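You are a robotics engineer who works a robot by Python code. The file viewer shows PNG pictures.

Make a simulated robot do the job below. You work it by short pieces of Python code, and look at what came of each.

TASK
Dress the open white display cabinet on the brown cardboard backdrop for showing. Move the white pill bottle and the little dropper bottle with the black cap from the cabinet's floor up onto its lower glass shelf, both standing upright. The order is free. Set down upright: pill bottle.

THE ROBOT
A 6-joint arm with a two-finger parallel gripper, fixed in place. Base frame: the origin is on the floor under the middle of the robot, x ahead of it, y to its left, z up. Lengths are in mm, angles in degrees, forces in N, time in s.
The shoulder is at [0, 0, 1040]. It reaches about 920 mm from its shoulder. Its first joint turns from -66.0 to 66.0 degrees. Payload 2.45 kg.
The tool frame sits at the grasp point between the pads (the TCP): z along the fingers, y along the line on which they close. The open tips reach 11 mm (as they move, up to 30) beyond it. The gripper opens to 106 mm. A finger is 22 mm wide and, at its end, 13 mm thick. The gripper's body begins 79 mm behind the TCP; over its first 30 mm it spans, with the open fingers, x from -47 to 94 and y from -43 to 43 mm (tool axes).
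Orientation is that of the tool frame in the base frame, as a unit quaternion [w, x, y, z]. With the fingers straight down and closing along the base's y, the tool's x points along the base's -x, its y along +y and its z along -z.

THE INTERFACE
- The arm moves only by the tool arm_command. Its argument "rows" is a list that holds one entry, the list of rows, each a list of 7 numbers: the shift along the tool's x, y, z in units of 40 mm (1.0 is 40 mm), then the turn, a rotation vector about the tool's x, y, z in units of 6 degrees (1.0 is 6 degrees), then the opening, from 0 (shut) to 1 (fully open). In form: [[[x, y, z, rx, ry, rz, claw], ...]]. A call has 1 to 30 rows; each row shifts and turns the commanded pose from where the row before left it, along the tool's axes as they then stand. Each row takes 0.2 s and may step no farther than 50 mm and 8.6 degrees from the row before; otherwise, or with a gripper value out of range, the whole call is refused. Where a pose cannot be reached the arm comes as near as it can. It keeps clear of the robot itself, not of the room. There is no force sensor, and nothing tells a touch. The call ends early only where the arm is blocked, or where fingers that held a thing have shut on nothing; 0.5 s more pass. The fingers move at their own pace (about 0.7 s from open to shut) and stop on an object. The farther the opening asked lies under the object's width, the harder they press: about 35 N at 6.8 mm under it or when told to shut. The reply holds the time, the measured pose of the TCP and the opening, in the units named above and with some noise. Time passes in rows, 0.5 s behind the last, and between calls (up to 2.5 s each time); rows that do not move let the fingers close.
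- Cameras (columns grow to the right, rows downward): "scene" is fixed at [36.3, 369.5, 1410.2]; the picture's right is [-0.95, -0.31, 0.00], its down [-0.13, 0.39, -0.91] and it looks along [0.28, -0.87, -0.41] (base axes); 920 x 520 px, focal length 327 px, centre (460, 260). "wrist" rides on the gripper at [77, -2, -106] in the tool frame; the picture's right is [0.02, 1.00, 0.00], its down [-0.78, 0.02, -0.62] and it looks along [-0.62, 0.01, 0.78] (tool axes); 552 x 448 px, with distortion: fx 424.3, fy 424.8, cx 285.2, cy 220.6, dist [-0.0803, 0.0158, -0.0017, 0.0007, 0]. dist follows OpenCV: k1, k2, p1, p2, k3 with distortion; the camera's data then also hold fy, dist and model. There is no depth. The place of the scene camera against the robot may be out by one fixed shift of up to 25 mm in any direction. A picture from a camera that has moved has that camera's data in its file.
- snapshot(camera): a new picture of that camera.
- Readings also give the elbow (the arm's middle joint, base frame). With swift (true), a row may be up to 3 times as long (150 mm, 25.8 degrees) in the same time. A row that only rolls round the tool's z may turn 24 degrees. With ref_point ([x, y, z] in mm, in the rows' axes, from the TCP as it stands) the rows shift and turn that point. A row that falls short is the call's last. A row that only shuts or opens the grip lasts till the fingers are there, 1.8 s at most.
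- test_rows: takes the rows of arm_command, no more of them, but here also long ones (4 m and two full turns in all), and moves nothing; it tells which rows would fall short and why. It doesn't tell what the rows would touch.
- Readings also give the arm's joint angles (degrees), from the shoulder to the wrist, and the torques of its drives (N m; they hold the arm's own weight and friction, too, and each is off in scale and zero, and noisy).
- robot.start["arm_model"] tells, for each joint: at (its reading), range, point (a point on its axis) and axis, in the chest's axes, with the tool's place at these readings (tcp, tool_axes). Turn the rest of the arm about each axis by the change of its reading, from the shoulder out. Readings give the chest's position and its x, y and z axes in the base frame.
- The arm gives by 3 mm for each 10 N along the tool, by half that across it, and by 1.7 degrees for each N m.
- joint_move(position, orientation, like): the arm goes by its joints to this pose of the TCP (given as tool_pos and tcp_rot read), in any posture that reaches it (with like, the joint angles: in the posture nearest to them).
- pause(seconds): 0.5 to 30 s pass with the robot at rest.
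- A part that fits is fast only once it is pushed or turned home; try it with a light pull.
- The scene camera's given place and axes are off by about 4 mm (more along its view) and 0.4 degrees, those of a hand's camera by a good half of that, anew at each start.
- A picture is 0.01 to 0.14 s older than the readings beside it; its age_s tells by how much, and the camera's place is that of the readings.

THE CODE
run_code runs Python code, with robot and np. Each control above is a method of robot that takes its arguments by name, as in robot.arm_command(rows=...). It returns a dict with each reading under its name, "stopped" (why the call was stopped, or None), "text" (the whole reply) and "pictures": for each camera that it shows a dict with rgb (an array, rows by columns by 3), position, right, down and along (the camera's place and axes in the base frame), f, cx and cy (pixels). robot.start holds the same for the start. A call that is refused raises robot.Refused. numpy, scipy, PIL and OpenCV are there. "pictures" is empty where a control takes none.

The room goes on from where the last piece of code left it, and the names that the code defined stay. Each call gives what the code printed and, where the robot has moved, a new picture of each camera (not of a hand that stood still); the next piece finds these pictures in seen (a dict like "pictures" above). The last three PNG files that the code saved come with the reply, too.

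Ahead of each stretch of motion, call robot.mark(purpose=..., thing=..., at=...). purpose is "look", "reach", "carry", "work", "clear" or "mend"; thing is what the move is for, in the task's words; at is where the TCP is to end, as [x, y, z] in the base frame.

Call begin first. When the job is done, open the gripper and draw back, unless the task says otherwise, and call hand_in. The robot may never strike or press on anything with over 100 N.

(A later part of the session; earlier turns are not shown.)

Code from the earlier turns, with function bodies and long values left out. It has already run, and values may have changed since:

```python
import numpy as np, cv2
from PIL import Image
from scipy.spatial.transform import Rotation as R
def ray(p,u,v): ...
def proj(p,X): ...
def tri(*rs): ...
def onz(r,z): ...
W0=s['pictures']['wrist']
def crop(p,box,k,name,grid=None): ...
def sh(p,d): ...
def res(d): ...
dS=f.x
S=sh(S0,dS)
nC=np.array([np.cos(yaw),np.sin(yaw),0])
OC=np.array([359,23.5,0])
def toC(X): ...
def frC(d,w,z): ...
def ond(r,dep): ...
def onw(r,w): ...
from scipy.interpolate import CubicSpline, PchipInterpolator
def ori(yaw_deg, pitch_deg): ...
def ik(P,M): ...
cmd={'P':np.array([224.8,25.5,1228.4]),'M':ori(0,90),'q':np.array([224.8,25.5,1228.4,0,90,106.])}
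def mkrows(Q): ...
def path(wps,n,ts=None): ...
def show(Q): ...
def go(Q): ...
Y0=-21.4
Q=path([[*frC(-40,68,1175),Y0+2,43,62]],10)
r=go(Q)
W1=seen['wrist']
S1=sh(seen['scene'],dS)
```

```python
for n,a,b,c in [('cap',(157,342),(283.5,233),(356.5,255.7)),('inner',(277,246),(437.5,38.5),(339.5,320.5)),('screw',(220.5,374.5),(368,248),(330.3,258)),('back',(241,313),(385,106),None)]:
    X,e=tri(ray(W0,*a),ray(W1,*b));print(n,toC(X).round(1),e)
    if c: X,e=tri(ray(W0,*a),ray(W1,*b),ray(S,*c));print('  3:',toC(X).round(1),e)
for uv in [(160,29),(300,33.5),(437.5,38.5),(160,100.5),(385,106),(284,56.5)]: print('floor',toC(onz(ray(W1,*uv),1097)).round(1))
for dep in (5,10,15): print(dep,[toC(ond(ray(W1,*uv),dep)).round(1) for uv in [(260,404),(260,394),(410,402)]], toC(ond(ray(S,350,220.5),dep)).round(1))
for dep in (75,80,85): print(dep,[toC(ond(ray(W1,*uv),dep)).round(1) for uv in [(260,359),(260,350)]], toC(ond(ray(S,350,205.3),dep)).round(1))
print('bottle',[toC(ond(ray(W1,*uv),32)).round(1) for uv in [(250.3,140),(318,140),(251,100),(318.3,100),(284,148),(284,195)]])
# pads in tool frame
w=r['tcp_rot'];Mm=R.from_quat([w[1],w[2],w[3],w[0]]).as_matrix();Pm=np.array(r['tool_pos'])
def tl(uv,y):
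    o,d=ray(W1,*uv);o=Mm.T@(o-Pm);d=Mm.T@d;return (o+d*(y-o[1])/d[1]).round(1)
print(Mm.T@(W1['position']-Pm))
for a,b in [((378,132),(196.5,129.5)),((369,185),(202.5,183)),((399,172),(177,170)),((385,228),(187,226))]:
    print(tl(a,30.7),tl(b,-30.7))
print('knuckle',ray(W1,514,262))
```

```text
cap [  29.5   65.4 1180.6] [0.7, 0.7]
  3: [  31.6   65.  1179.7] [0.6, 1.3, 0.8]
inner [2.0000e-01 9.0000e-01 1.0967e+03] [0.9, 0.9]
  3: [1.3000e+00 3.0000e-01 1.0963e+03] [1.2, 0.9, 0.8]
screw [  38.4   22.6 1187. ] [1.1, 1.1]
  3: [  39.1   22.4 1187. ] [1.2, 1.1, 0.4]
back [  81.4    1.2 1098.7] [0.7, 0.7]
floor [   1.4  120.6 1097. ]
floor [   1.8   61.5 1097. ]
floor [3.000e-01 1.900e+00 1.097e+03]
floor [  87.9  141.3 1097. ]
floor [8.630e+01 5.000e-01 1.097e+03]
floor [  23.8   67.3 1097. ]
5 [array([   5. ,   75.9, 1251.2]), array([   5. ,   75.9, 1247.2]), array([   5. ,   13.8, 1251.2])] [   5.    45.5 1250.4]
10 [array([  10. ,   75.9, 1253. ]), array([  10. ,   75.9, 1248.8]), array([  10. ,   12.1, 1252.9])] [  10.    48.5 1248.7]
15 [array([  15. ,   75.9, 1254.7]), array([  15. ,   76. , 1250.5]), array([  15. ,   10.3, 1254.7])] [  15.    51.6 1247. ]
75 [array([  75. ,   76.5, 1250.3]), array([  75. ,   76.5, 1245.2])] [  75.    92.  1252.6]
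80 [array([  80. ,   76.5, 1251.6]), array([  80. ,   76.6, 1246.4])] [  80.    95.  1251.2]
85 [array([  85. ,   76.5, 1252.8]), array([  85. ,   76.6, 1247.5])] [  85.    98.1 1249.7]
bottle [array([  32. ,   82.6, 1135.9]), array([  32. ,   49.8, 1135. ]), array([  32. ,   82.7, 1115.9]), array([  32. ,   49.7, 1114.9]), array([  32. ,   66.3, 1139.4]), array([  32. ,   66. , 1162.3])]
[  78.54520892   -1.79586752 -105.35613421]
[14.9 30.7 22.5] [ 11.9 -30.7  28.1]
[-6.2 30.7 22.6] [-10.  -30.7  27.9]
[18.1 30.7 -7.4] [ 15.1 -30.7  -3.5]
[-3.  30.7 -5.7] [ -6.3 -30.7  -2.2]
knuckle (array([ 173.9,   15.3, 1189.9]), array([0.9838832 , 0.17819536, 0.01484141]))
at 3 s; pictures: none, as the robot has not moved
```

```python
g=[*frC(23,66.2,1134),Y0+2,43,54]
Q=path([[*frC(0,67,1143),Y0+2,43,54],g],7)
show(Q)
Q=np.vstack([Q,g,g[:5]+[25]])
r=go(Q)
```

```text
[ -35.   68. 1170.] [-19.4  43.   60.3] [-10.9 -47.6  57.2 -28.4  50.9]
[ -27.   68. 1162.] [-19.4  43.   57.9] [ -9.4 -46.5  55.8 -27.3  50.2]
[ -17.   67. 1154.] [-19.4  43.   55.5] [ -7.6 -44.9  54.4 -26.   49.3]
[  -5.   67. 1146.] [-19.4  43.   54.1] [ -5.8 -42.7  53.4 -24.6  48.6]
[   6.   67. 1140.] [-19.4  43.   54. ] [ -4.3 -40.4  52.9 -23.3  48. ]
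[  17.   66. 1136.] [-19.4  43.   54. ] [ -3.1 -38.3  52.8 -22.3  47.5]
[  23.   66. 1134.] [-19.4  43.   54. ] [ -2.4 -36.9  52.8 -21.7  47.2]
t: 5.7
tool_pos: [355.9, -47.5, 1134.9]
tcp_rot: [0.395, 0.154, 0.903, -0.066]
width: 31.2
joint angles: [-2.1, -37.1, 0.0, 90.1, -21.4, 46.9, 30.0]
joint torques: [-0.14, -2.34, -0.04, -9.51, -0.33, -0.99, 0.04]
elbow: [-187.6, -9.3, 1289.6]
joints allow a turn about the tool's z of: [140.0, -200.0]
chest position: [-0.8, 0.4, 1038.9]
chest axes: [[1.0, 0.0, 0.0], [0.0, 1.0, 0.0], [0.0, 0.0, 1.0]]
stopped None err [-0.4 -1.   0.9] [ 0.06 -0.26  0.1 ]
at 6 s; pictures: scene, wrist
```

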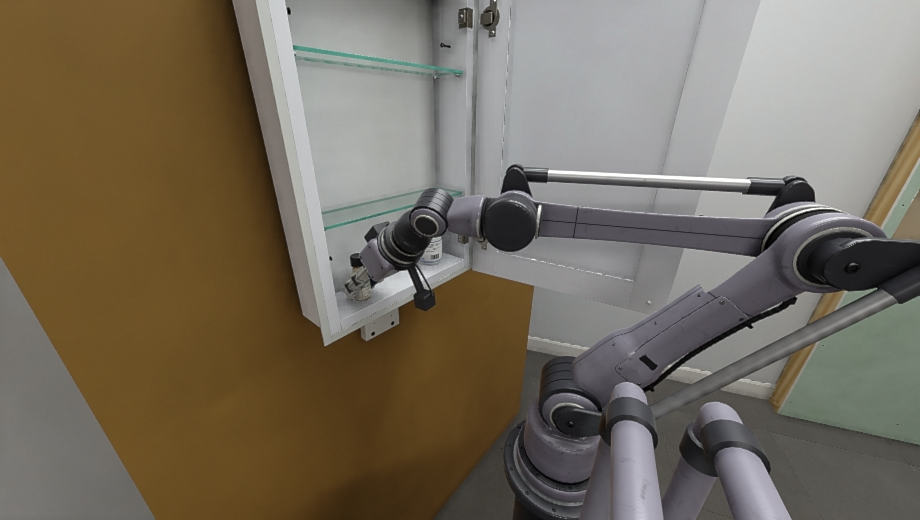

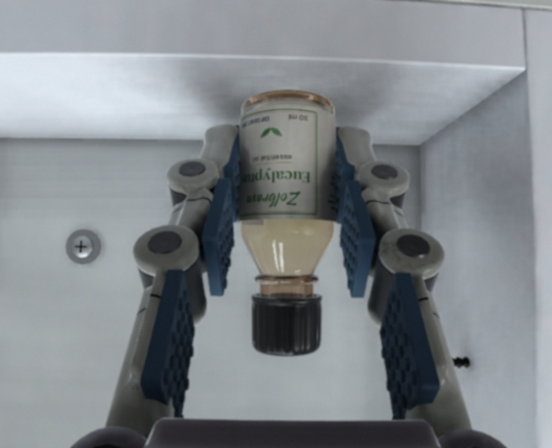

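```python
W2=seen['wrist'];S2=sh(seen['scene'],dS)
print(proj(W2,[frC(33-14,66.3,1097.5),frC(33-11,66.3,1180),frC(33,66.3-16.5,1125),frC(33,66.3+16.5,1125),frC(1,0.5,1097)]).round(1))
X,e=tri(ray(W0,277,246),ray(W1,437.5,38.5),ray(W2,526,68));print(toC(X),e)
X,e=tri(ray(W0,241,313),ray(W1,385,106),ray(W2,420,146));print(toC(X),e)
X,e=tri(ray(S,381.5,249.5),ray(W2,83,246));print('back screw',toC(X),e)
crop(S2,(310,170,490,320),6,'c.png',10)
Q=path([[*frC(17,66.5,1144),Y0+2,43,25],[*frC(-22,70,1156),Y0+2,43,25],[*frC(-38,74,1190),Y0+2,43,25],[*frC(-38,84,1275),Y0+1,43,25],[*frC(-18,90,1306),Y0,43,25],[*frC(20,94,1306),Y0,43,25],[*frC(31,95,1298),Y0,43,25]],18)
show(Q);print(robot.test_rows(rows=[mkrows(Q)])['text'])
```

```text
[[286.5  85.1]
 [282.2 355.6]
 [332.  181.9]
 [233.6 179.7]
 [523.8  69.2]]
[-3.59837644e-01  1.00025840e+00  1.09730000e+03] [0.9, 1.1, 0.2]
[  80.90131021    1.16103682 1099.        ] [0.6, 0.8, 0.2]
back screw [  85.67663103  154.4897566  1147.7       ] [0.3, 0.3]
[  20.   66. 1141.] [-19.4  43.   25. ] [ -2.7 -37.6  53.9 -22.   47.4]
[  14.   67. 1146.] [-19.4  43.   25. ] [ -3.4 -38.8  54.6 -22.6  47.6]
[   2.   67. 1149.] [-19.4  43.   25. ] [ -4.8 -41.3  54.5 -23.7  48.1]
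[ -14.   69. 1152.] [-19.4  43.   25. ] [ -6.7 -44.4  54.3 -25.3  48.9]
[ -25.   71. 1159.] [-19.4  43.   25. ] [ -8.1 -46.6  55.2 -26.3  49.5]
[ -34.   73. 1175.] [-19.4  43.   25. ] [ -9.  -47.6  58.2 -27.   50. ]
[ -38.   74. 1193.] [-19.4  43.   25. ] [ -9.4 -47.3  62.2 -27.4  50.2]
[ -39.   75. 1212.] [-19.5  43.   25. ] [ -9.3 -46.2  66.4 -27.3  50.1]
[ -40.   78. 1232.] [-19.7  43.   25. ] [ -8.8 -44.7  71.  -27.1  50. ]
[ -39.   80. 1252.] [-20.  43.  25.] [ -8.1 -43.1  75.7 -26.8  49.8]
[ -38.   83. 1271.] [-20.3  43.   25. ] [ -7.2 -41.4  80.2 -26.3  49.6]
[ -34.   86. 1289.] [-20.8  43.   25. ] [ -5.7 -39.   85.  -25.6  49.1]
[ -23.   89. 1304.] [-21.3  43.   25. ] [ -3.4 -36.   89.2 -24.2  48.4]
[ -10.   91. 1306.] [-21.4  43.   25. ] [ -0.9 -34.2  90.  -22.1  47.4]
[   5.   93. 1306.] [-21.4  43.   25. ] [  1.4 -32.2  90.6 -20.1  46.6]
[  18.   94. 1306.] [-21.4  43.   25. ] [  3.  -30.4  91.2 -18.7  46. ]
[  26.   95. 1303.] [-21.4  43.   25. ] [  4.  -29.4  90.9 -17.8  45.7]
[  31.   95. 1298.] [-21.4  43.   25. ] [  4.6 -29.1  89.9 -17.2  45.6]
every row is in reach
at 6 s; pictures: scene, wrist, c.png
```

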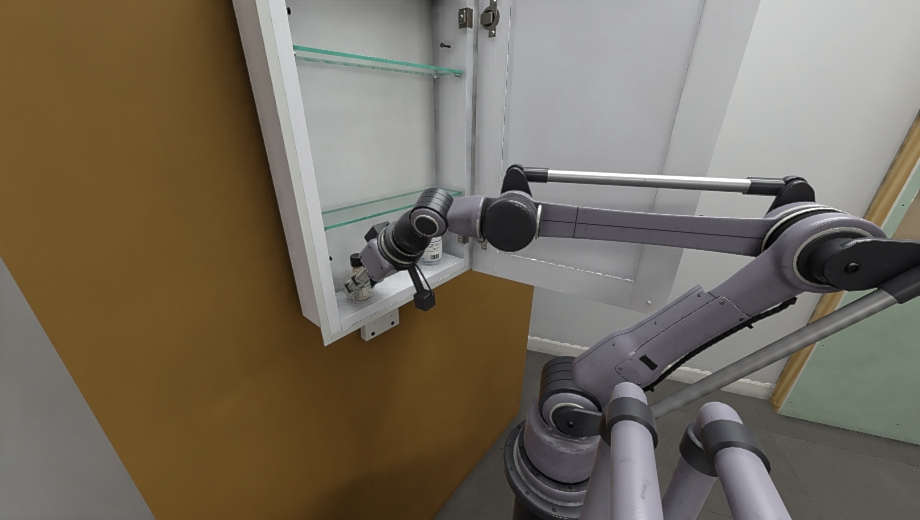

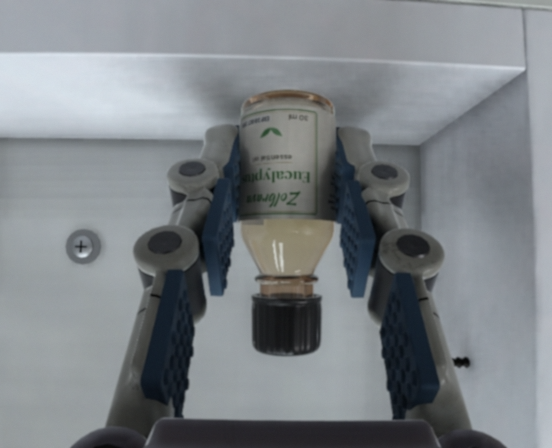

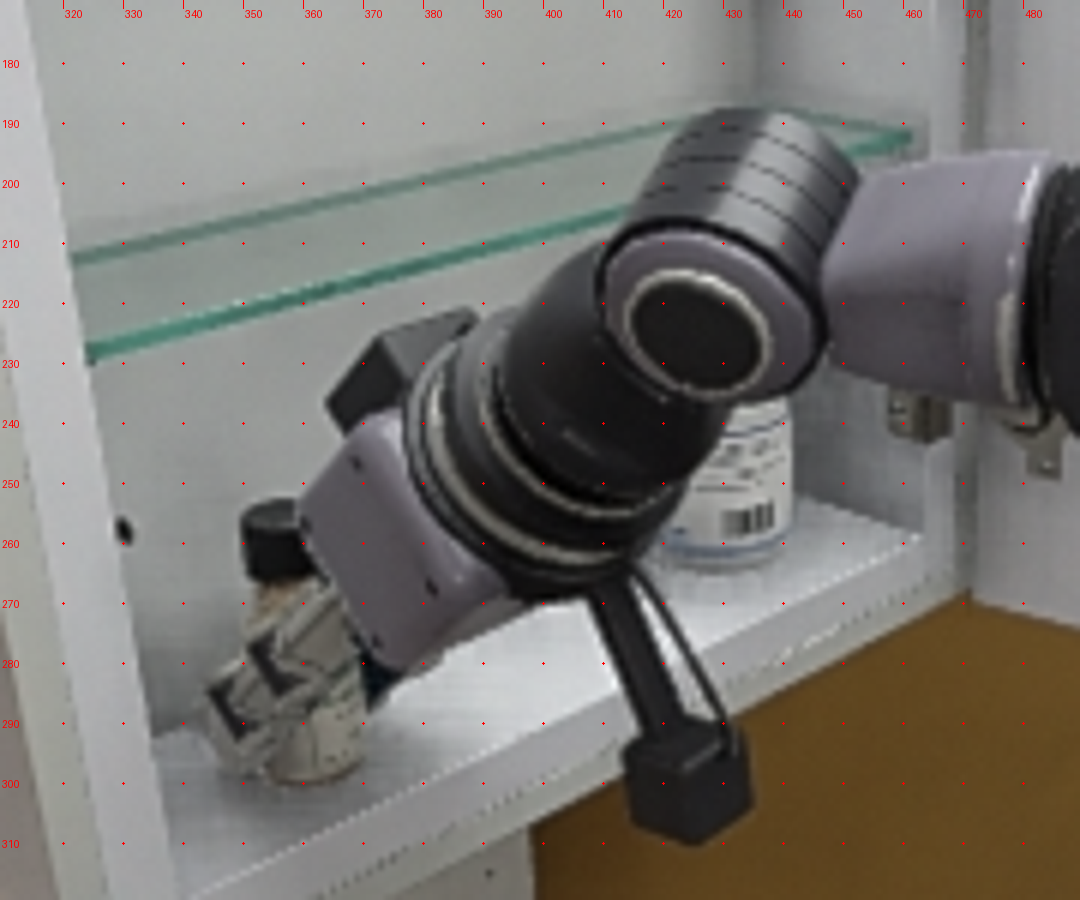

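```python
robot.mark(purpose="carry",thing="dropper bottle",at=[float(v) for v in frC(32,95,1286.5)])
r=go(Q)
```

```text
t: 9.6
tool_pos: [352.2, -76.5, 1299.9]
tcp_rot: [0.392, 0.169, 0.901, -0.075]
width: 31.2
joint angles: [4.7, -29.3, 0.0, 60.7, -17.1, 45.5, 23.5]
joint torques: [0.31, -2.74, -0.05, -9.01, -0.29, -1.11, 0.11]
elbow: [-150.5, 13.1, 1311.9]
joints allow a turn about the tool's z of: [150.0, -190.0]
chest position: [-0.8, 0.4, 1038.9]
chest axes: [[1.0, 0.0, 0.0], [0.0, 1.0, 0.0], [0.0, 0.0, 1.0]]
stopped None err [-1.  -0.2  1.9] [-0.16  0.01  0.09]
at 10 s; pictures: scene, wrist
```

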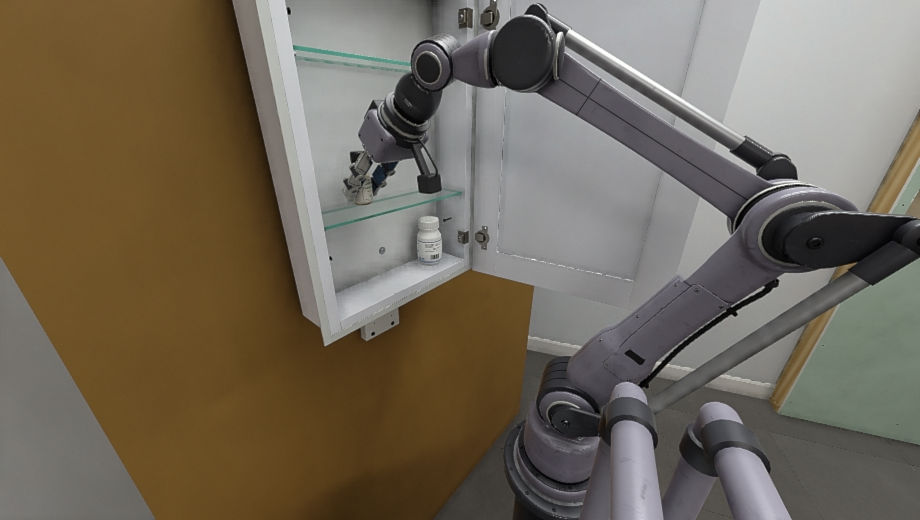

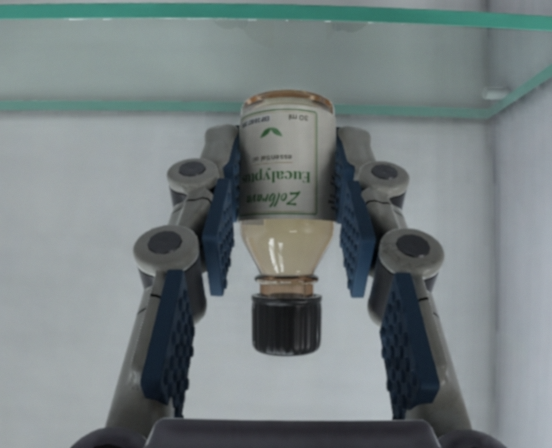

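```python
W3=seen['wrist'];S3=sh(seen['scene'],dS)
def prof(p,u,v0,v1):
    a=p['rgb'][v0:v1,u-4:u+5].astype(float).mean(1);return [(v0+i,int(x[1]-x[0]),int(x[1])) for i,x in enumerate(a)]
print(prof(W3,285,0,26));print(prof(W3,200,94,120));print(prof(W1,260,388,410));print(prof(W1,260,344,365))
def line2(pairs):
    A=[];b=[]
    for p,uv in pairs:
        o,d=ray(p,*uv);o2=np.array([(o-OC)@nC,o[2]]);d2=np.array([d@nC,d[2]]);n=np.array([-d2[1],d2[0]]);n/=np.linalg.norm(n);A.append(n);b.append(n@o2)
    return np.linalg.lstsq(np.array(A),np.array(b),rcond=None)[0].round(1)
print('front top',line2([(W3,(285,19)),(W1,(260,404))]),'front bottom',line2([(W3,(285,5)),(W1,(260,394))]))
print('back top',line2([(W3,(200,113)),(W1,(260,359))]),'back bottom',line2([(W3,(200,102)),(W1,(260,350))]))
print('floor front',line2([(W0,(200,220)),(W1,(300,33.5)),(W2,(285,58.5))]),line2([(W1,(300,33.5)),(W2,(285,58.5))]),'floor back',line2([(W1,(240,102)),(W2,(150,139.5))]))
print(prof(W2,285,50,66),prof(W2,150,132,146))
crop(S3,(400,180,480,280),11,'c.png',10)
```

```text
[(0, 4, 137), (1, 5, 137), (2, 8, 137), (3, 17, 132), (4, 31, 120), (5, 48, 114), (6, 58, 117), (7, 63, 119), (8, 65, 120), (9, 65, 120), (10, 65, 120), (11, 66, 120), (12, 65, 119), (13, 65, 118), (14, 64, 118), (15, 64, 118), (16, 63, 118), (17, 59, 119), (18, 49, 123), (19, 35, 131), (20, 22, 134), (21, 14, 129), (22, 11, 126), (23, 11, 126), (24, 10, 126), (25, 10, 126)]
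[(94, 11, 131), (95, 11, 128), (96, 11, 125), (97, 11, 123), (98, 11, 120), (99, 13, 119), (100, 17, 120), (101, 24, 122), (102, 32, 125), (103, 36, 125), (104, 38, 125), (105, 38, 126), (106, 38, 126), (107, 37, 125), (108, 36, 126), (109, 33, 124), (110, 27, 121), (111, 19, 120), (112, 13, 120), (113, 9, 120), (114, 8, 122), (115, 8, 127), (116, 8, 132), (117, 7, 138), (118, 7, 141), (119, 8, 144)]
[(388, 13, 156), (389, 13, 156), (390, 13, 155), (391, 14, 155), (392, 16, 155), (393, 23, 150), (394, 35, 137), (395, 50, 127), (396, 62, 127), (397, 68, 129), (398, 70, 130), (399, 70, 131), (400, 70, 131), (401, 70, 132), (402, 67, 130), (403, 59, 131), (404, 44, 145), (405, 27, 164), (406, 15, 171), (407, 10, 170), (408, 7, 169), (409, 7, 168)]
[(344, 8, 128), (345, 8, 123), (346, 7, 117), (347, 7, 112), (348, 8, 106), (349, 10, 102), (350, 15, 104), (351, 24, 116), (352, 34, 129), (353, 42, 131), (354, 46, 130), (355, 47, 129), (356, 47, 128), (357, 44, 127), (358, 38, 127), (359, 29, 132), (360, 22, 138), (361, 18, 142), (362, 17, 144), (363, 16, 146), (364, 15, 148)]
front top [   6.7 1251.8] front bottom [   6.7 1247.7]
back top [  83.8 1252.5] back bottom [  84.1 1247.3]
floor front [  -5.3 1100.6] [6.0000e-01 1.0976e+03] floor back [  81.1 1099.3]
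[(50, 1, 155), (51, 1, 155), (52, 2, 154), (53, 3, 155), (54, 3, 155), (55, 4, 162), (56, 5, 174), (57, 5, 183), (58, 5, 182), (59, 5, 169), (60, 5, 157), (61, 5, 153), (62, 5, 152), (63, 5, 151), (64, 5, 150), (65, 4, 149)] [(132, 9, 189), (133, 9, 185), (134, 9, 181), (135, 9, 176), (136, 8, 173), (137, 7, 171), (138, 7, 159), (139, 6, 134), (140, 6, 119), (141, 5, 118), (142, 5, 120), (143, 5, 124), (144, 6, 127), (145, 5, 129)]
at 10 s; pictures: c.png
```

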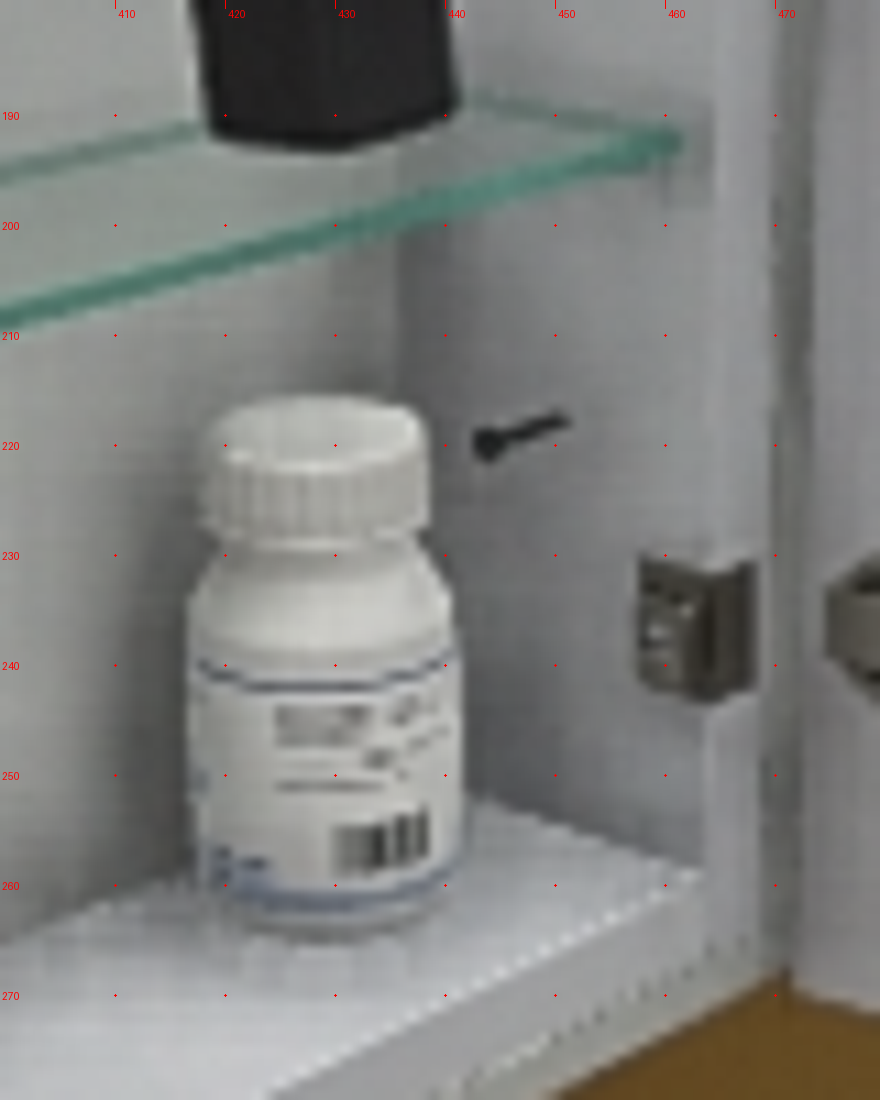

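```python
Q=path([[*frC(32.5,95,1285.8),Y0,43,25]],4)
r=go(Q)
o=onz(ray(S,429.5,264.5),1098);d=ray(S,429.5,264.5)[1].copy();d[2]=0;d/=np.linalg.norm(d)
c=o+d*23;print(toC(c));dist=(c+[0,0,40]-S['position'])@S['along'];print(24.8*dist/S['f'],20.5*dist/S['f'])
print(proj(S,[c+[0,0,h] for h in (55,70,90)]))
```

```text
t: 10.6
tool_pos: [353.4, -75.1, 1289.5]
tcp_rot: [0.393, 0.168, 0.901, -0.075]
width: 31.2
joint angles: [4.6, -29.9, 0.0, 62.6, -17.3, 45.4, 23.7]
joint torques: [0.29, -3.12, -0.16, -6.18, 0.1, -0.17, -0.03]
elbow: [-156.2, 10.7, 1310.5]
joints allow a turn about the tool's z of: [150.0, -190.0]
chest position: [-1.0, 0.4, 1038.9]
chest axes: [[1.0, 0.0, 0.0002], [0.0, 1.0, 0.0], [-0.0002, 0.0, 1.0]]
stopped None err [-1.2  1.7  3.7] [-0.23 -0.09  0.2 ]
[  54.5611476   256.72358381 1098.        ]
54.082879145127635 44.70560574496437
[[428.37246495 236.9591848 ]
 [428.09587938 230.37143617]
 [427.71948481 221.40642433]]
at 11 s; pictures: scene, wrist
```

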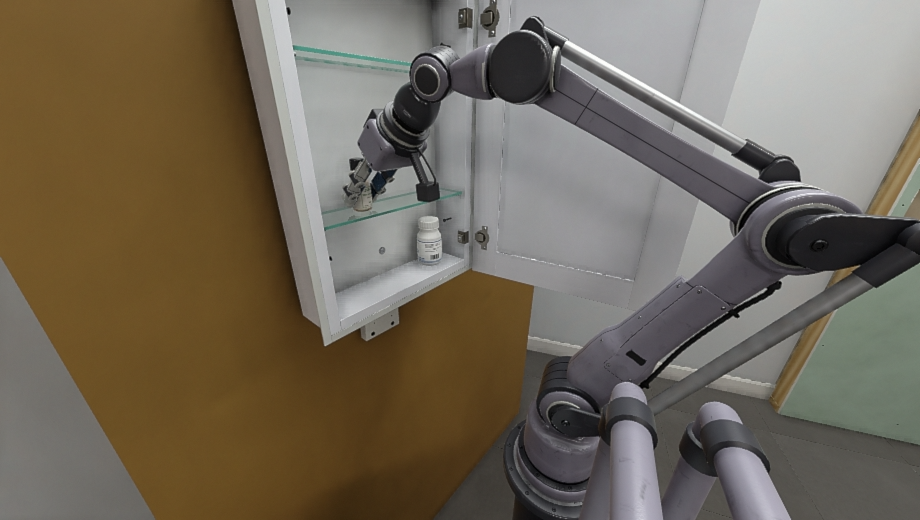

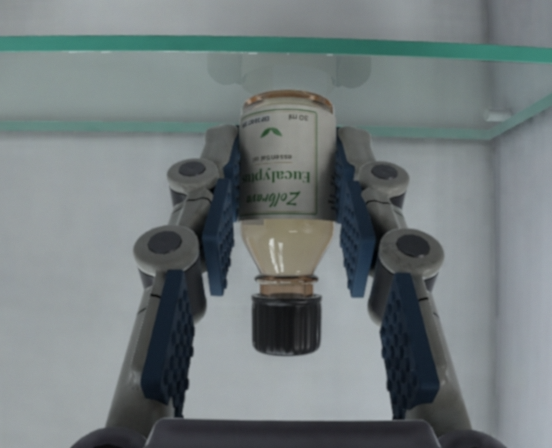

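```python
q0=cmd['q'].copy();qo=q0.copy();qo[5]=56
save=dict(cmd);cmd['q']=qo
Qa=path([[*frC(-15,95,1305),Y0,43,62],[*frC(-48,125,1298),Y0-3,43,66],[*frC(-55,195,1255),Y0-10,43,70],[*frC(-38,237,1180),Y0-14,43,72]],16)
cmd.update(save)
Qa=np.vstack([qo,Qa]);show(Qa);print(robot.test_rows(rows=[mkrows(Qa)])['text'])
```

```text
[  32.   95. 1286.] [-21.4  43.   56. ] [  4.7 -30.   86.8 -17.1  45.5]
[  25.   93. 1291.] [-21.4  43.   57. ] [  3.4 -30.7  87.6 -18.4  45.9]
[  13.   91. 1297.] [-21.4  43.   58.4] [  1.8 -31.7  88.6 -19.8  46.5]
[   0.   91. 1302.] [-21.4  43.   60.1] [  0.4 -33.2  89.5 -21.1  47. ]
[ -15.   95. 1305.] [-21.4  43.   62. ] [ -0.3 -35.2  89.6 -21.6  47.2]
[ -31.  105. 1303.] [-22.2  43.   63.8] [  0.3 -38.   88.6 -21.7  47.2]
[ -45.  121. 1299.] [-23.9  43.   65.6] [  2.5 -41.   87.2 -21.3  47.1]
[ -53.  136. 1293.] [-25.6  43.   66.9] [  6.5 -43.1  85.5 -19.3  46.3]
[ -57.  156. 1283.] [-27.6  43.   68.1] [ 13.6 -45.2  82.9 -14.6  44.8]
[ -58.  177. 1270.] [-29.6  43.   69.1] [ 21.7 -46.9  79.6  -8.4  43.6]
[ -56.  194. 1257.] [-31.3  43.   69.9] [ 28.  -47.7  76.2  -3.5  43.1]
[ -51.  205. 1242.] [-32.4  43.   70.5] [ 31.8 -48.2  72.9  -0.7  43. ]
[ -47.  215. 1227.] [-33.4  43.   71.1] [ 34.7 -48.6  69.4   1.3  43. ]
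[ -44.  223. 1213.] [-34.2  43.   71.5] [ 36.9 -49.   66.1   2.9  43.1]
[ -41.  229. 1199.] [-34.8  43.   71.7] [ 38.6 -49.3  63.1   4.1  43.1]
[ -39.  234. 1188.] [-35.2  43.   71.9] [ 39.8 -49.6  60.7   4.9  43.2]
[ -38.  237. 1180.] [-35.4  43.   72. ] [ 40.5 -49.7  59.    5.5  43.2]
every row is in reach
at 11 s; pictures: scene, wrist
```

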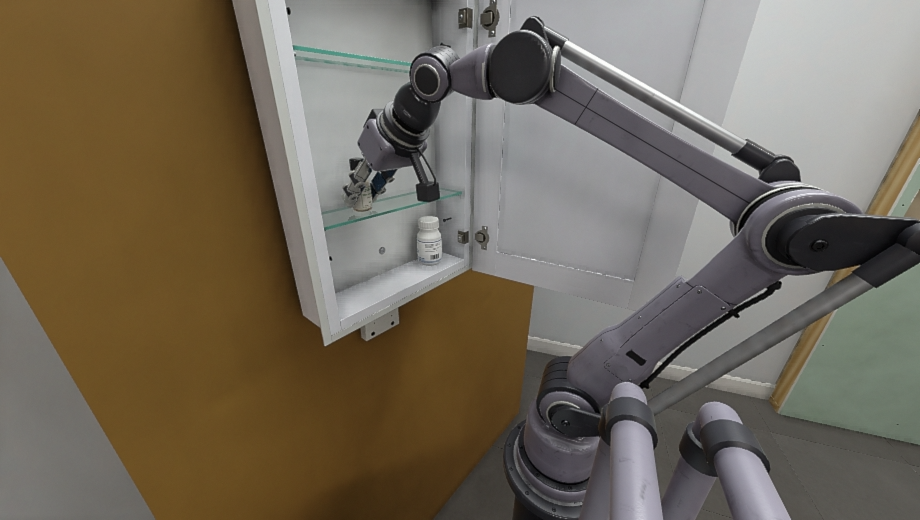

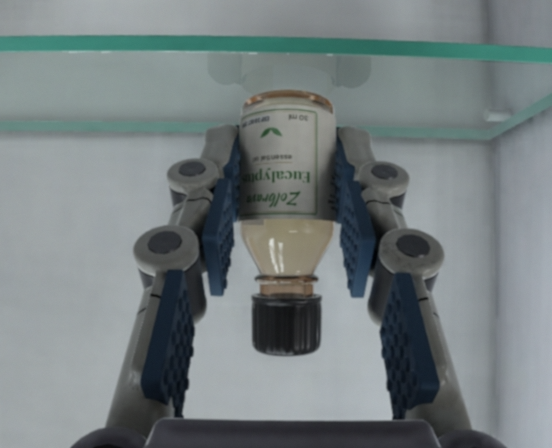

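```python
robot.mark(purpose="clear",thing="dropper bottle",at=[float(v) for v in frC(-25,95,1304)])
save=dict(cmd);cmd['q']=qo
Qa=path([[*frC(-25,95,1304),Y0,43,62]],4);cmd.update(save)
r=go(np.vstack([qo,Qa]));W4=r['pictures'].get('wrist');S4=r['pictures'].get('scene')
if r['stopped'] is None:
    robot.mark(purpose="reach",thing="pill bottle",at=[float(v) for v in frC(42,256,1137)])
    Q=path([[*frC(-50,135,1292),Y0-4,43,66],[*frC(-55,195,1252),Y0-10,43,70],[*frC(-38,237,1180),Y0-14,43,70]],12)
    r=go(Q)
if W4: Image.fromarray(W4['rgb']).save('a.png')
```

```text
t: 12.3
tool_pos: [301.4, -55.7, 1304.9]
tcp_rot: [0.395, 0.168, 0.9, -0.075]
width: 62.1
joint angles: [-2.0, -36.8, 0.0, 54.3, -23.2, 47.6, 32.3]
joint torques: [0.68, -0.64, -0.19, -8.06, -0.31, -0.97, 0.0]
elbow: [-185.1, -8.0, 1290.6]
joints allow a turn about the tool's z of: [140.0, -200.0]
chest position: [-0.8, 0.4, 1038.9]
chest axes: [[1.0, 0.0, 0.0], [0.0, 1.0, 0.0], [0.0, 0.0, 1.0]]
stopped None err [0.3 0.1 0.9] [-0.27 -0.34  0.2 ]
t: 15.2
tool_pos: [236.5, -182.7, 1178.4]
tcp_rot: [0.381, 0.28, 0.873, -0.121]
width: 70.1
joint angles: [40.8, -50.1, 0.0, 71.2, 5.8, 43.1, -7.8]
joint torques: [-0.39, -0.05, 0.03, -9.65, 0.11, -1.13, 0.16]
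elbow: [-181.4, 157.1, 1240.4]
joints allow a turn about the tool's z of: [180.0, -160.0]
chest position: [-0.8, 0.4, 1038.9]
chest axes: [[1.0, 0.0, 0.0], [0.0, 1.0, 0.0], [0.0, 0.0, 1.0]]
stopped None err [-0.6  0.6 -1.6] [ 0.03 -0.16 -0.11]
at 15 s; pictures: scene, wrist
```

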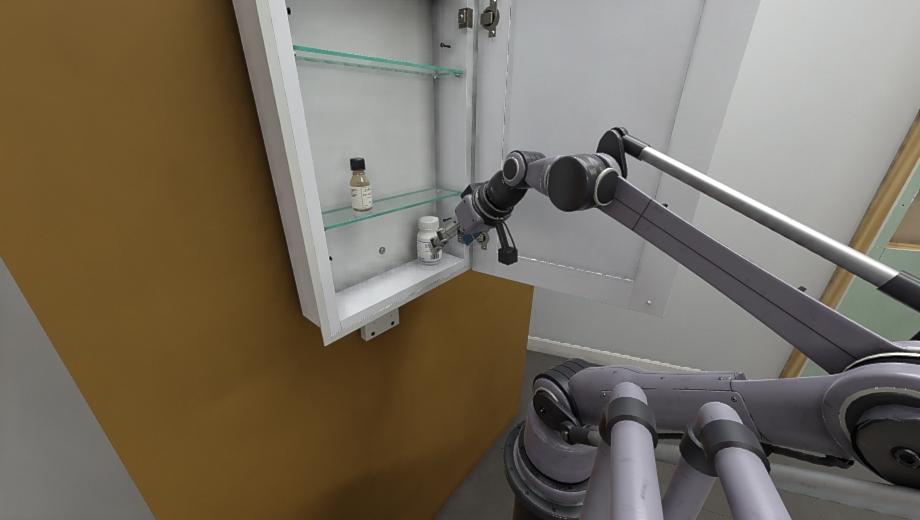

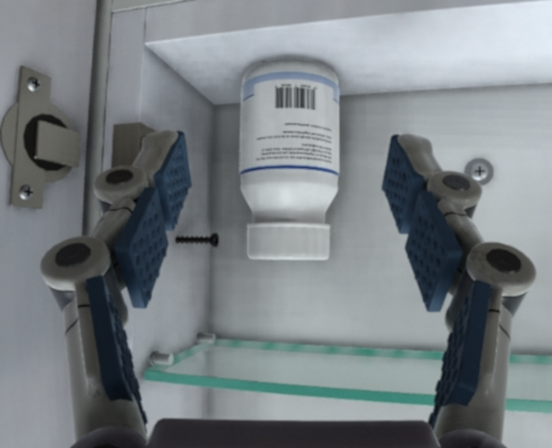

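```python
W5=seen['wrist'];S5=sh(seen['scene'],dS);r5=r
crop(W5,(90,0,370,280),4,'a.png',10)
crop(S5,(400,140,560,280),7,'b.png',10)
crop(W5,(370,110,552,330),5,'c.png',10)
for n,a,b in [('inner R',(145,42.5),(463,258.7)),('screw head',(215.5,240),(444,220)),('screw foot',(175,239),(451,217.5)),('back screw',(479.5,171.5),(381.7,250.3)),('cap top',(288,259),(428.3,218.8)),('back R',(215,105),(436,250)),('shelf R',(143,378),(461.5,191.3))]:
    X,e=tri(ray(W5,*a),ray(S,*b));print(n,toC(X).round(1),e)
X,e=tri(ray(W5,479.5,171.5),ray(W2,83,246));print(toC(X),e)
```

```text
inner R [  11.8  323.2 1091.7] [0.7, 0.7]
screw head [  38.9  292.2 1187.5] [1.9, 1.9]
screw foot [  38.8  315.3 1187.5] [1.7, 1.7]
back screw [  85.5  155.1 1147.2] [1.0, 1.0]
cap top [  50.7  256.4 1196.5] [2.1, 2.1]
back R [  92.5  318.5 1095. ] [1.9, 1.9]
shelf R [   4.6  310.8 1250.7] [1.7, 1.7]
[  87.51106689  155.05970841 1147.7       ] [0.1, 0.1]
at 15 s; pictures: a.png, b.png, c.png
```

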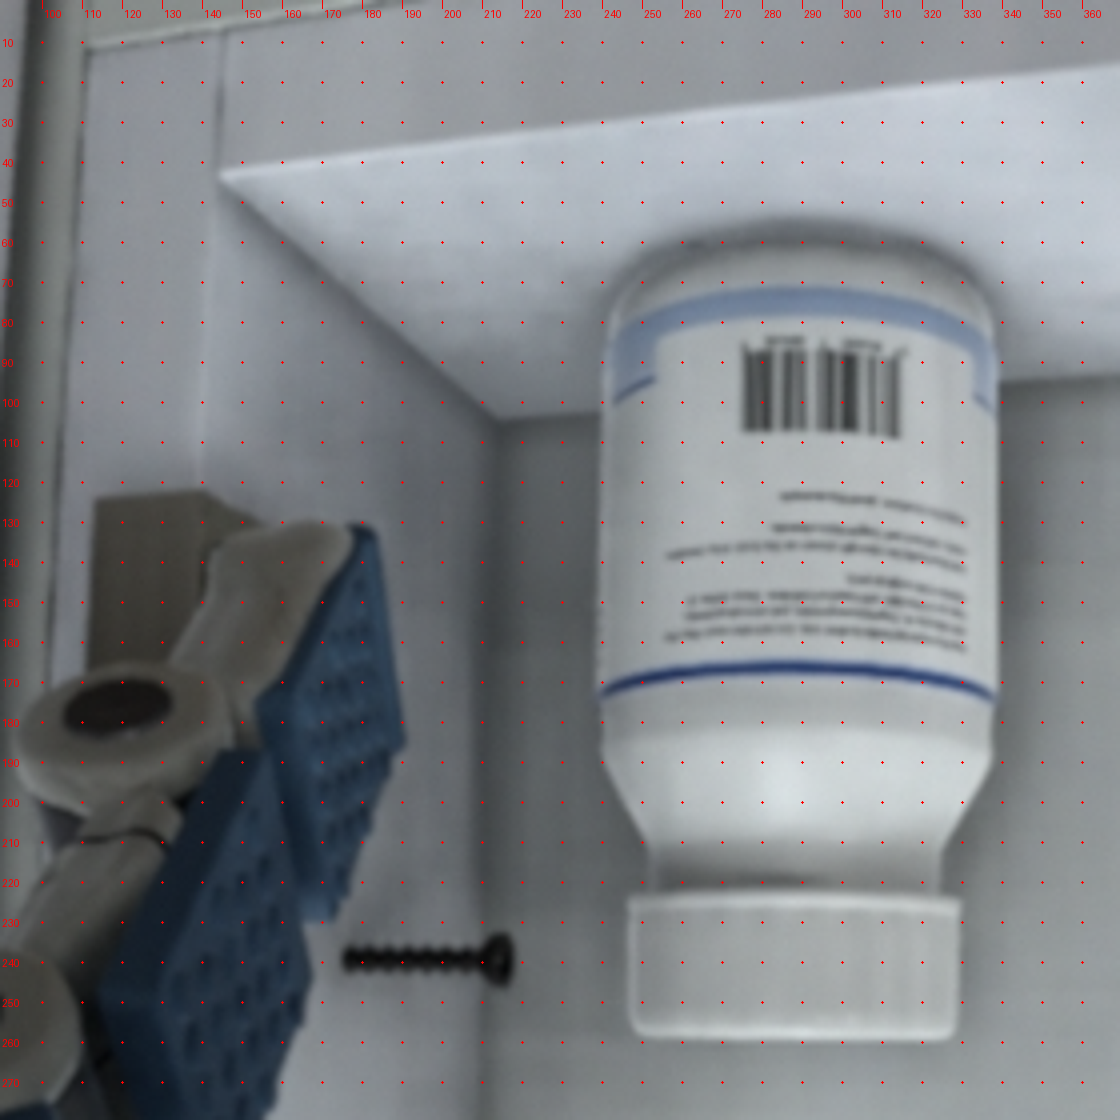

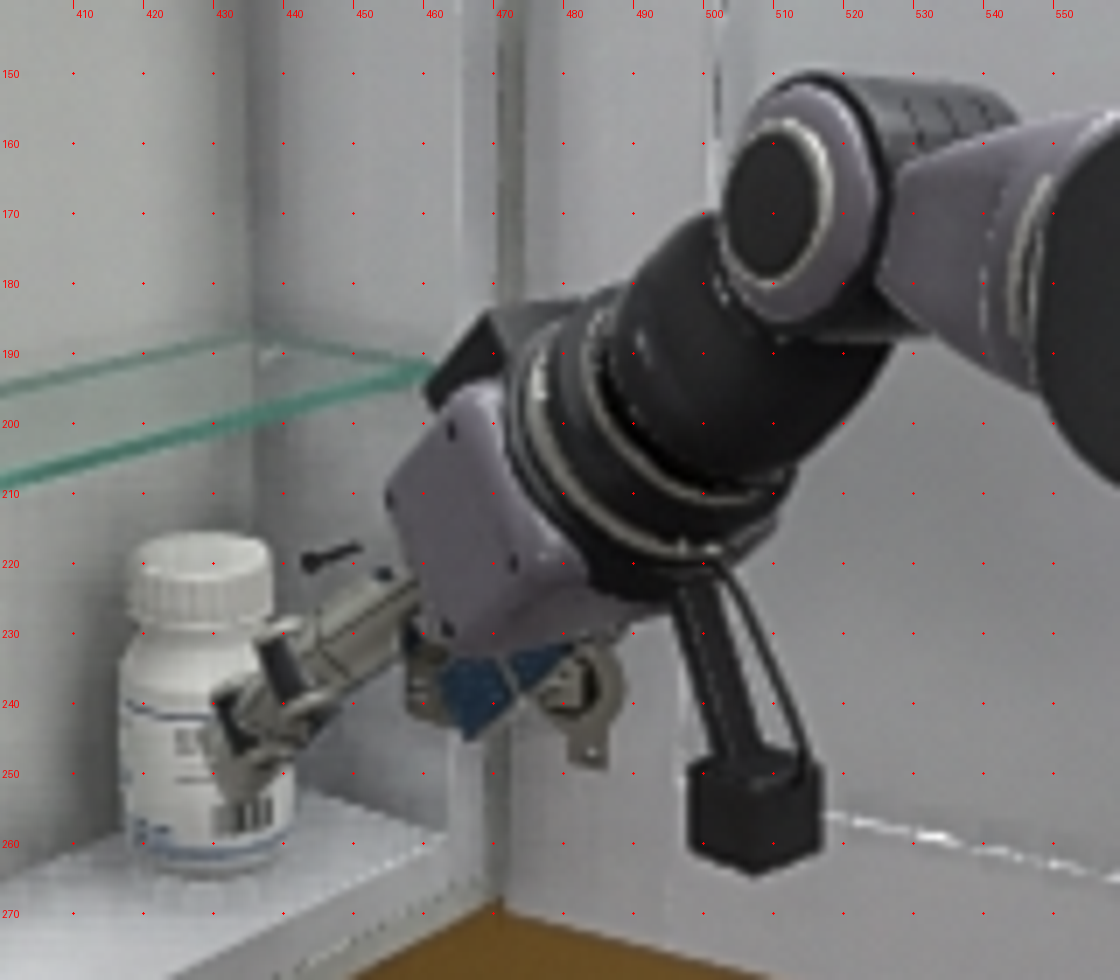

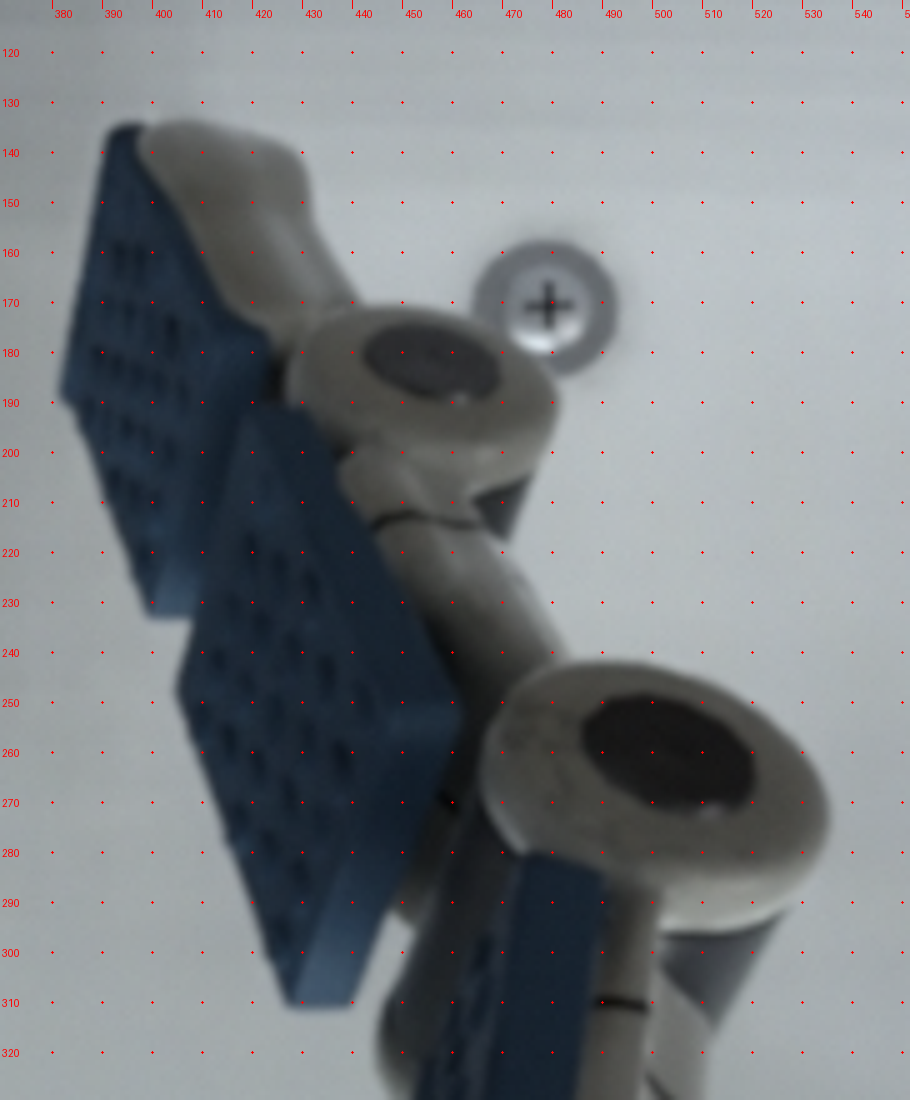

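```python
for uv in [(145,42.5),(260,28.5),(360,16),(215,105),(360,93.5),(288,55)]: print('floor',toC(onz(ray(W5,*uv),1098)).round(1))
for dep in (-6,0): print('hinge',[toC(ond(ray(W5,*uv),dep)).round(1) for uv in [(113,124),(141,122)]],[toC(ond(ray(S,*uv),dep)).round(1) for uv in [(464,231),(468,230.5),(464,243)]])
print('hinge back',[toC(onw(ray(S,*uv),308)).round(1) for uv in [(457.5,230),(457.5,241.5),(464,231),(464,243)]], toC(onw(ray(W5,153,130),308)))
for dep in (48,52,56):
    a,b=[ond(ray(W5,*uv),dep) for uv in [(289,150),(289,150)]]
    d1=ray(W5,239,150)[1];d2=ray(W5,339.3,150)[1];ang=np.arccos(d1@d2);D=np.linalg.norm(a-W5['position'])
    print(dep,toC(a).round(1),2*D*np.sin(ang/2),proj(S,a), toC(ond(ray(W5,289,188),dep))[2],toC(ond(ray(W5,288,259),dep-20))[2])
w=r5['tcp_rot'];Mm=R.from_quat([w[1],w[2],w[3],w[0]]).as_matrix();Pm=np.array(r5['tool_pos'])
def tlx(uv,x,ax=0,p=W5):
    o,d=ray(p,*uv);o=Mm.T@(o-Pm);d=Mm.T@d;return (o+d*(x-o[ax])/d[ax]).round(1)
for n,a,b in [('pad tip',(391,136),(183,132)),('tip out',(429,140),(143,136)),('k1 out',(481,189),(93,185)),('k1 c',(456,182),(118.5,176)),('k2 out',(535,272),(41,266)),('k2 c',(503,260),(72,255))]:
    x=12.5 if 'tip' in n else 15
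    print(n,tlx(a,x),tlx(b,x))
for uv in [(460,196),(469,184),(455,208),(466,195)]:
    print([tlx(uv,y,1,S5) for y in (22,40)])
```

```text
floor [   2.2  316.9 1098. ]
floor [   2.4  260.5 1098. ]
floor [1.000e+00 2.172e+02 1.098e+03]
floor [  89.7  317.7 1098. ]
floor [  87.4  222.4 1098. ]
floor [  29.5  254.1 1098. ]
hinge [array([  -6. ,  325.5, 1139.3]), array([  -6. ,  311.2, 1139.4])] [array([  -6. ,  304.3, 1167.3]), array([  -6. ,  318.2, 1164.7]), array([  -6. ,  304.5, 1139.7])]
hinge [array([   0. ,  329.9, 1137.2]), array([  -0. ,  315.1, 1137.3])] [array([   0. ,  311.8, 1164. ]), array([   0. ,  325.8, 1161.4]), array([   0.,  312., 1136.])]
hinge back [array([  15.2,  308. , 1163.9]), array([  15.4,  308. , 1137. ]), array([  -3. ,  308. , 1165.6]), array([  -3.2,  308. , 1138. ])] [  -1.25544719  308.         1141.80456901]
48 [  48.   257.2 1141.3] 52.42243173890743 [[430.89043121 242.67184042]] 1161.4172096215193 1197.9543293401252
52 [  52.   258.1 1140.3] 53.40370728630681 [[429.88120095 242.56442676]] 1160.7867142883154 1198.0132753878247
56 [  56.   259.  1139.3] 54.38498283370619 [[428.88151121 242.45802851]] 1160.1562189551114 1198.0722214355242
pad tip [12.5 33.  18.9] [ 12.5 -35.1  18.7]
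tip out [12.5 45.1 16.8] [ 12.5 -47.5  15.5]
k1 out [ 15.   50.1 -14.9] [ 15.  -51.6 -16.5]
k1 c [ 15.   44.2 -11.8] [ 15.  -46.3 -12.1]
k2 out [ 15.   50.6 -45.6] [ 15.  -52.  -46.3]
k2 c [ 15.  45. -42.] [ 15.  -46.8 -42.8]
[array([-37.1,  22. , -96.3]), array([ -25.6,   40. , -119. ])]
[array([ -38.1,   22. , -130. ]), array([ -26.5,   40. , -150.8])]
[array([-29.7,  22. , -69.6]), array([-18.6,  40. , -93.8])]
[array([ -29.4,   22. , -111.6]), array([ -18.3,   40. , -133.4])]
at 15 s; pictures: none, as the robot has not moved
```

```python
def tray(P,quat,uv,p=S):
    M=R.from_quat([*quat[1:],quat[0]]).as_matrix();o,d=ray(p,*uv);return M.T@(o-np.array(P)),M.T@d
T0=([226,26,1229],[0,0,1,0]);T1=([297.7,-26.5,1175.8],[0.394,0.155,0.903,-0.067]);T2=([355.9,-47.5,1134.9],[0.395,0.154,0.903,-0.066]);T5=(r5['tool_pos'],r5['tcp_rot'])
print(tri(tray(*T0,(363.5,159)),tray(*T1,(400,205)),tray(*T2,(373,227)),tray(*T5,(469,184))))
print(tri(tray(*T0,(366,188)),tray(*T1,(389,218)),tray(*T2,(364,236.5)),tray(*T5,(460,196))))
PT=41.5
gp=[*frC(42,255.5,1133.5),Y0-14,PT,66]
M=ori(gp[3],gp[4])
for nm,pt in [('box f',(-47,25,-79)),('box m',(-47,25,-100)),('box b',(-47,25,-125)),('body',(-33,43,-79)),('body',(-33,43,-120)),('Ltip',(-11,46,25)),('low',(11,46,27)),('Rk1',(-14,-52,-10)),('Rk2',(-14,-53,-42)),('Rk2',(14,-53,-42)),('Rtip',(-11,-46,25)),('Rbody',(-33,-43,-79)),('palm',(-33,0,-79)),('palm',(0,0,-72))]:
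    print(nm,toC(gp[:3]+M@np.array(pt)).round(1))
print('cap edge in tool',M.T@(frC(54-21.5,258.5-5.4,1198)-gp[:3]))
print(proj(W5,[np.array(gp[:3]),frC(54,258.5,1140)]))
Qg=path([[*frC(5,246.3,1146),Y0-14,42,66],gp],8);show(Qg)
for d,w_,z,y in [(-20,238,1152,-14),(-39,228,1180,-13),(-43,222,1220,-10),(-43,218,1280,-7)]: print(ik(frC(d,w_,z),ori(Y0+y,PT)))
```

```text
(array([ -42.5,   14.7, -120.7]), [1.1, 0.5, 1.3, 0.8])
(array([-43.3,  14.2, -87.2]), [1.6, 0.9, 0.5, 1.4])
box f [  20.9  224.5 1221. ]
box m [   5.6  220.7 1235. ]
box b [ -12.6  216.1 1251.5]
body [  16.2  204.8 1210.6]
body [ -13.6  197.3 1237.7]
Ltip [  78.4  217.2 1125.2]
low [  65.7  214.  1107.4]
Rk1 [  31.2  306.4 1150.6]
Rk2 [   7.7  301.6 1171.8]
Rk2 [ -10.3  297.1 1150.8]
Rtip [  56.1  306.4 1125.2]
Rbody [  -4.6  288.2 1210.6]
palm [   5.8  246.5 1210.6]
palm [ -10.3  242.5 1181.2]
cap edge in tool [-4.18150132e+01  3.04517349e-02 -5.00775773e+01]
[[289.83110133 132.23037683]
 [289.09541014 150.45204365]]
[ -33.  238. 1175.] [-35.4  42.9  69.2] [ 40.3 -49.2  57.9   5.2  43.1]
[ -25.  240. 1167.] [-35.4  42.6  68.1] [ 39.9 -48.1  56.3   4.8  42.8]
[ -14.  242. 1158.] [-35.4  42.4  66.9] [ 39.4 -46.3  54.6   4.4  42.5]
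[-1.000e+00  2.450e+02  1.149e+03] [-35.4  42.1  66.1] [ 39.  -43.9  53.3   4.   42.2]
[  12.  248. 1143.] [-35.4  41.9  66. ] [ 38.7 -41.1  52.6   3.7  42. ]
[  25.  251. 1138.] [-35.4  41.7  66. ] [ 38.5 -38.2  52.4   3.5  41.8]
[  35.  254. 1135.] [-35.4  41.6  66. ] [ 38.3 -35.7  52.6   3.3  41.7]
[  42.  256. 1134.] [-35.4  41.5  66. ] [ 38.3 -34.1  52.9   3.2  41.6]
[ 38.7 -48.7  52.5   3.8  41.6]
[ 38.3 -51.6  57.9   4.4  41.7]
[ 40.3 -49.2  66.7   9.9  42.3]
[ 42.6 -43.4  81.1  15.5  43.4]
at 15 s; pictures: none, as the robot has not moved
```

```python
r=go(np.vstack([Qg,gp,gp[:5]+[46]]));r6=r
```

```text
t: 17.6
tool_pos: [305.9, -229.8, 1132.6]
tcp_rot: [0.389, 0.279, 0.869, -0.126]
width: 51.6
joint angles: [37.9, -34.0, 0.0, 93.2, 2.5, 41.8, -3.4]
joint torques: [-0.21, -2.91, -0.03, -9.51, 0.08, -1.1, 0.12]
elbow: [-140.6, 107.7, 1298.2]
joints allow a turn about the tool's z of: [170.0, -170.0]
chest position: [-0.8, 0.4, 1038.9]
chest axes: [[1.0, 0.0, 0.0], [0.0, 1.0, 0.0], [0.0, 0.0, 1.0]]
stopped None err [ 1.  -0.1 -0.9] [ 0.05  0.25 -0.25]
at 18 s; pictures: scene, wrist
```

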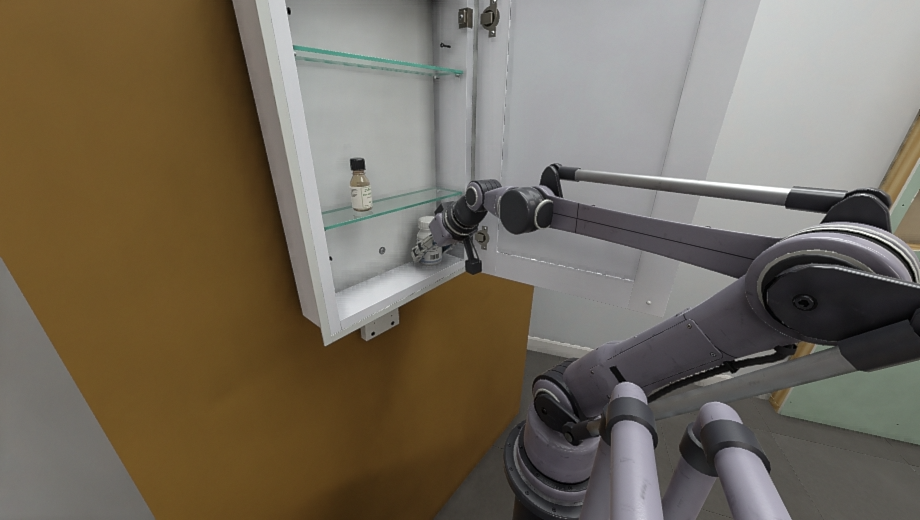

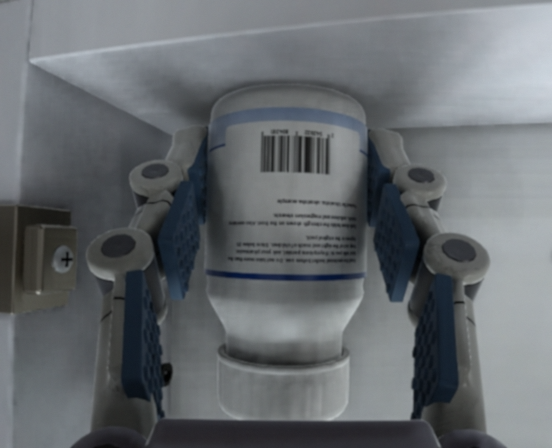

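```python
W6=seen['wrist'];S6=sh(seen['scene'],dS)
d1=ray(W6,206,270)[1];d2=ray(W6,365.5,273)[1];ang=np.arccos(d1@d2);D=26.8/np.sin(ang/2);m=(d1+d2)/np.linalg.norm(d1+d2)
print(toC(W6['position']+D*m))
crop(S6,(400,180,480,280),8,'c.png',10)
Qc=path([[*frC(34,253,1142),Y0-14,PT,46],[*frC(-18,238,1154),Y0-14,PT,46],[*frC(-38,228,1181),Y0-13,PT,46],[*frC(-45,222,1222),Y0-11,PT,46],[*frC(-44,218,1282),Y0-9,PT,46],[*frC(-22,214,1308),Y0-7,PT,46],[*frC(21,214,1307),Y0-5,PT,46],[*frC(32,214,1297),Y0-5,PT,46]],20)
show(Qc);print(robot.test_rows(rows=[mkrows(Qc)])['text'])
```

```text
[  56.01289872  256.96591779 1154.04358554]
[  38.  254. 1139.] [-35.4  41.5  46. ] [ 38.3 -35.2  53.5   3.2  41.6]
[  31.  252. 1143.] [-35.4  41.5  46. ] [ 38.3 -36.8  53.8   3.2  41.6]
[  20.  249. 1146.] [-35.4  41.5  46. ] [ 38.4 -39.3  53.6   3.3  41.6]
[   6.  246. 1148.] [-35.4  41.5  46. ] [ 38.6 -42.6  53.1   3.6  41.6]
[  -9.  241. 1151.] [-35.4  41.5  46. ] [ 38.7 -46.1  52.7   3.7  41.6]
[ -22.  236. 1157.] [-35.4  41.5  46. ] [ 38.4 -49.   53.4   3.4  41.6]
[ -33.  231. 1171.] [-34.8  41.5  46. ] [ 38.2 -50.9  56.    3.8  41.6]
[ -40.  227. 1187.] [-34.1  41.5  46. ] [ 38.2 -51.2  59.5   4.6  41.7]
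[ -44.  224. 1206.] [-33.1  41.5  46. ] [ 38.8 -50.5  63.6   6.3  41.8]
[ -45.  222. 1226.] [-32.2  41.5  46. ] [ 39.3 -49.1  68.1   7.9  42. ]
[ -45.  220. 1246.] [-31.6  41.5  46. ] [ 39.5 -47.3  72.8   8.8  42.1]
[ -45.  219. 1266.] [-31.   41.5  46. ] [ 39.7 -45.3  77.6   9.6  42.2]
[ -44.  218. 1283.] [-30.3  41.5  46. ] [ 40.1 -43.3  81.9  10.9  42.4]
[ -34.  216. 1301.] [-29.3  41.5  46. ] [ 39.3 -40.1  86.5  11.1  42.5]
[ -21.  214. 1308.] [-28.3  41.5  46. ] [ 37.9 -37.4  88.7  10.7  42.4]
[  -6.  213. 1308.] [-27.4  41.5  46. ] [ 37.2 -35.2  89.2  10.9  42.4]
[   9.  214. 1308.] [-26.7  41.5  46. ] [ 36.7 -33.   89.7  11.1  42.5]
[  20.  214. 1307.] [-26.4  41.5  46. ] [ 36.1 -31.4  90.1  10.7  42.4]
[  27.  214. 1303.] [-26.4  41.5  46. ] [ 35.5 -30.7  89.4  10.2  42.3]
[  32.  214. 1297.] [-26.4  41.5  46. ] [ 35.2 -30.5  88.1   9.8  42.3]
every row is in reach
at 18 s; pictures: scene, wrist, c.png
```

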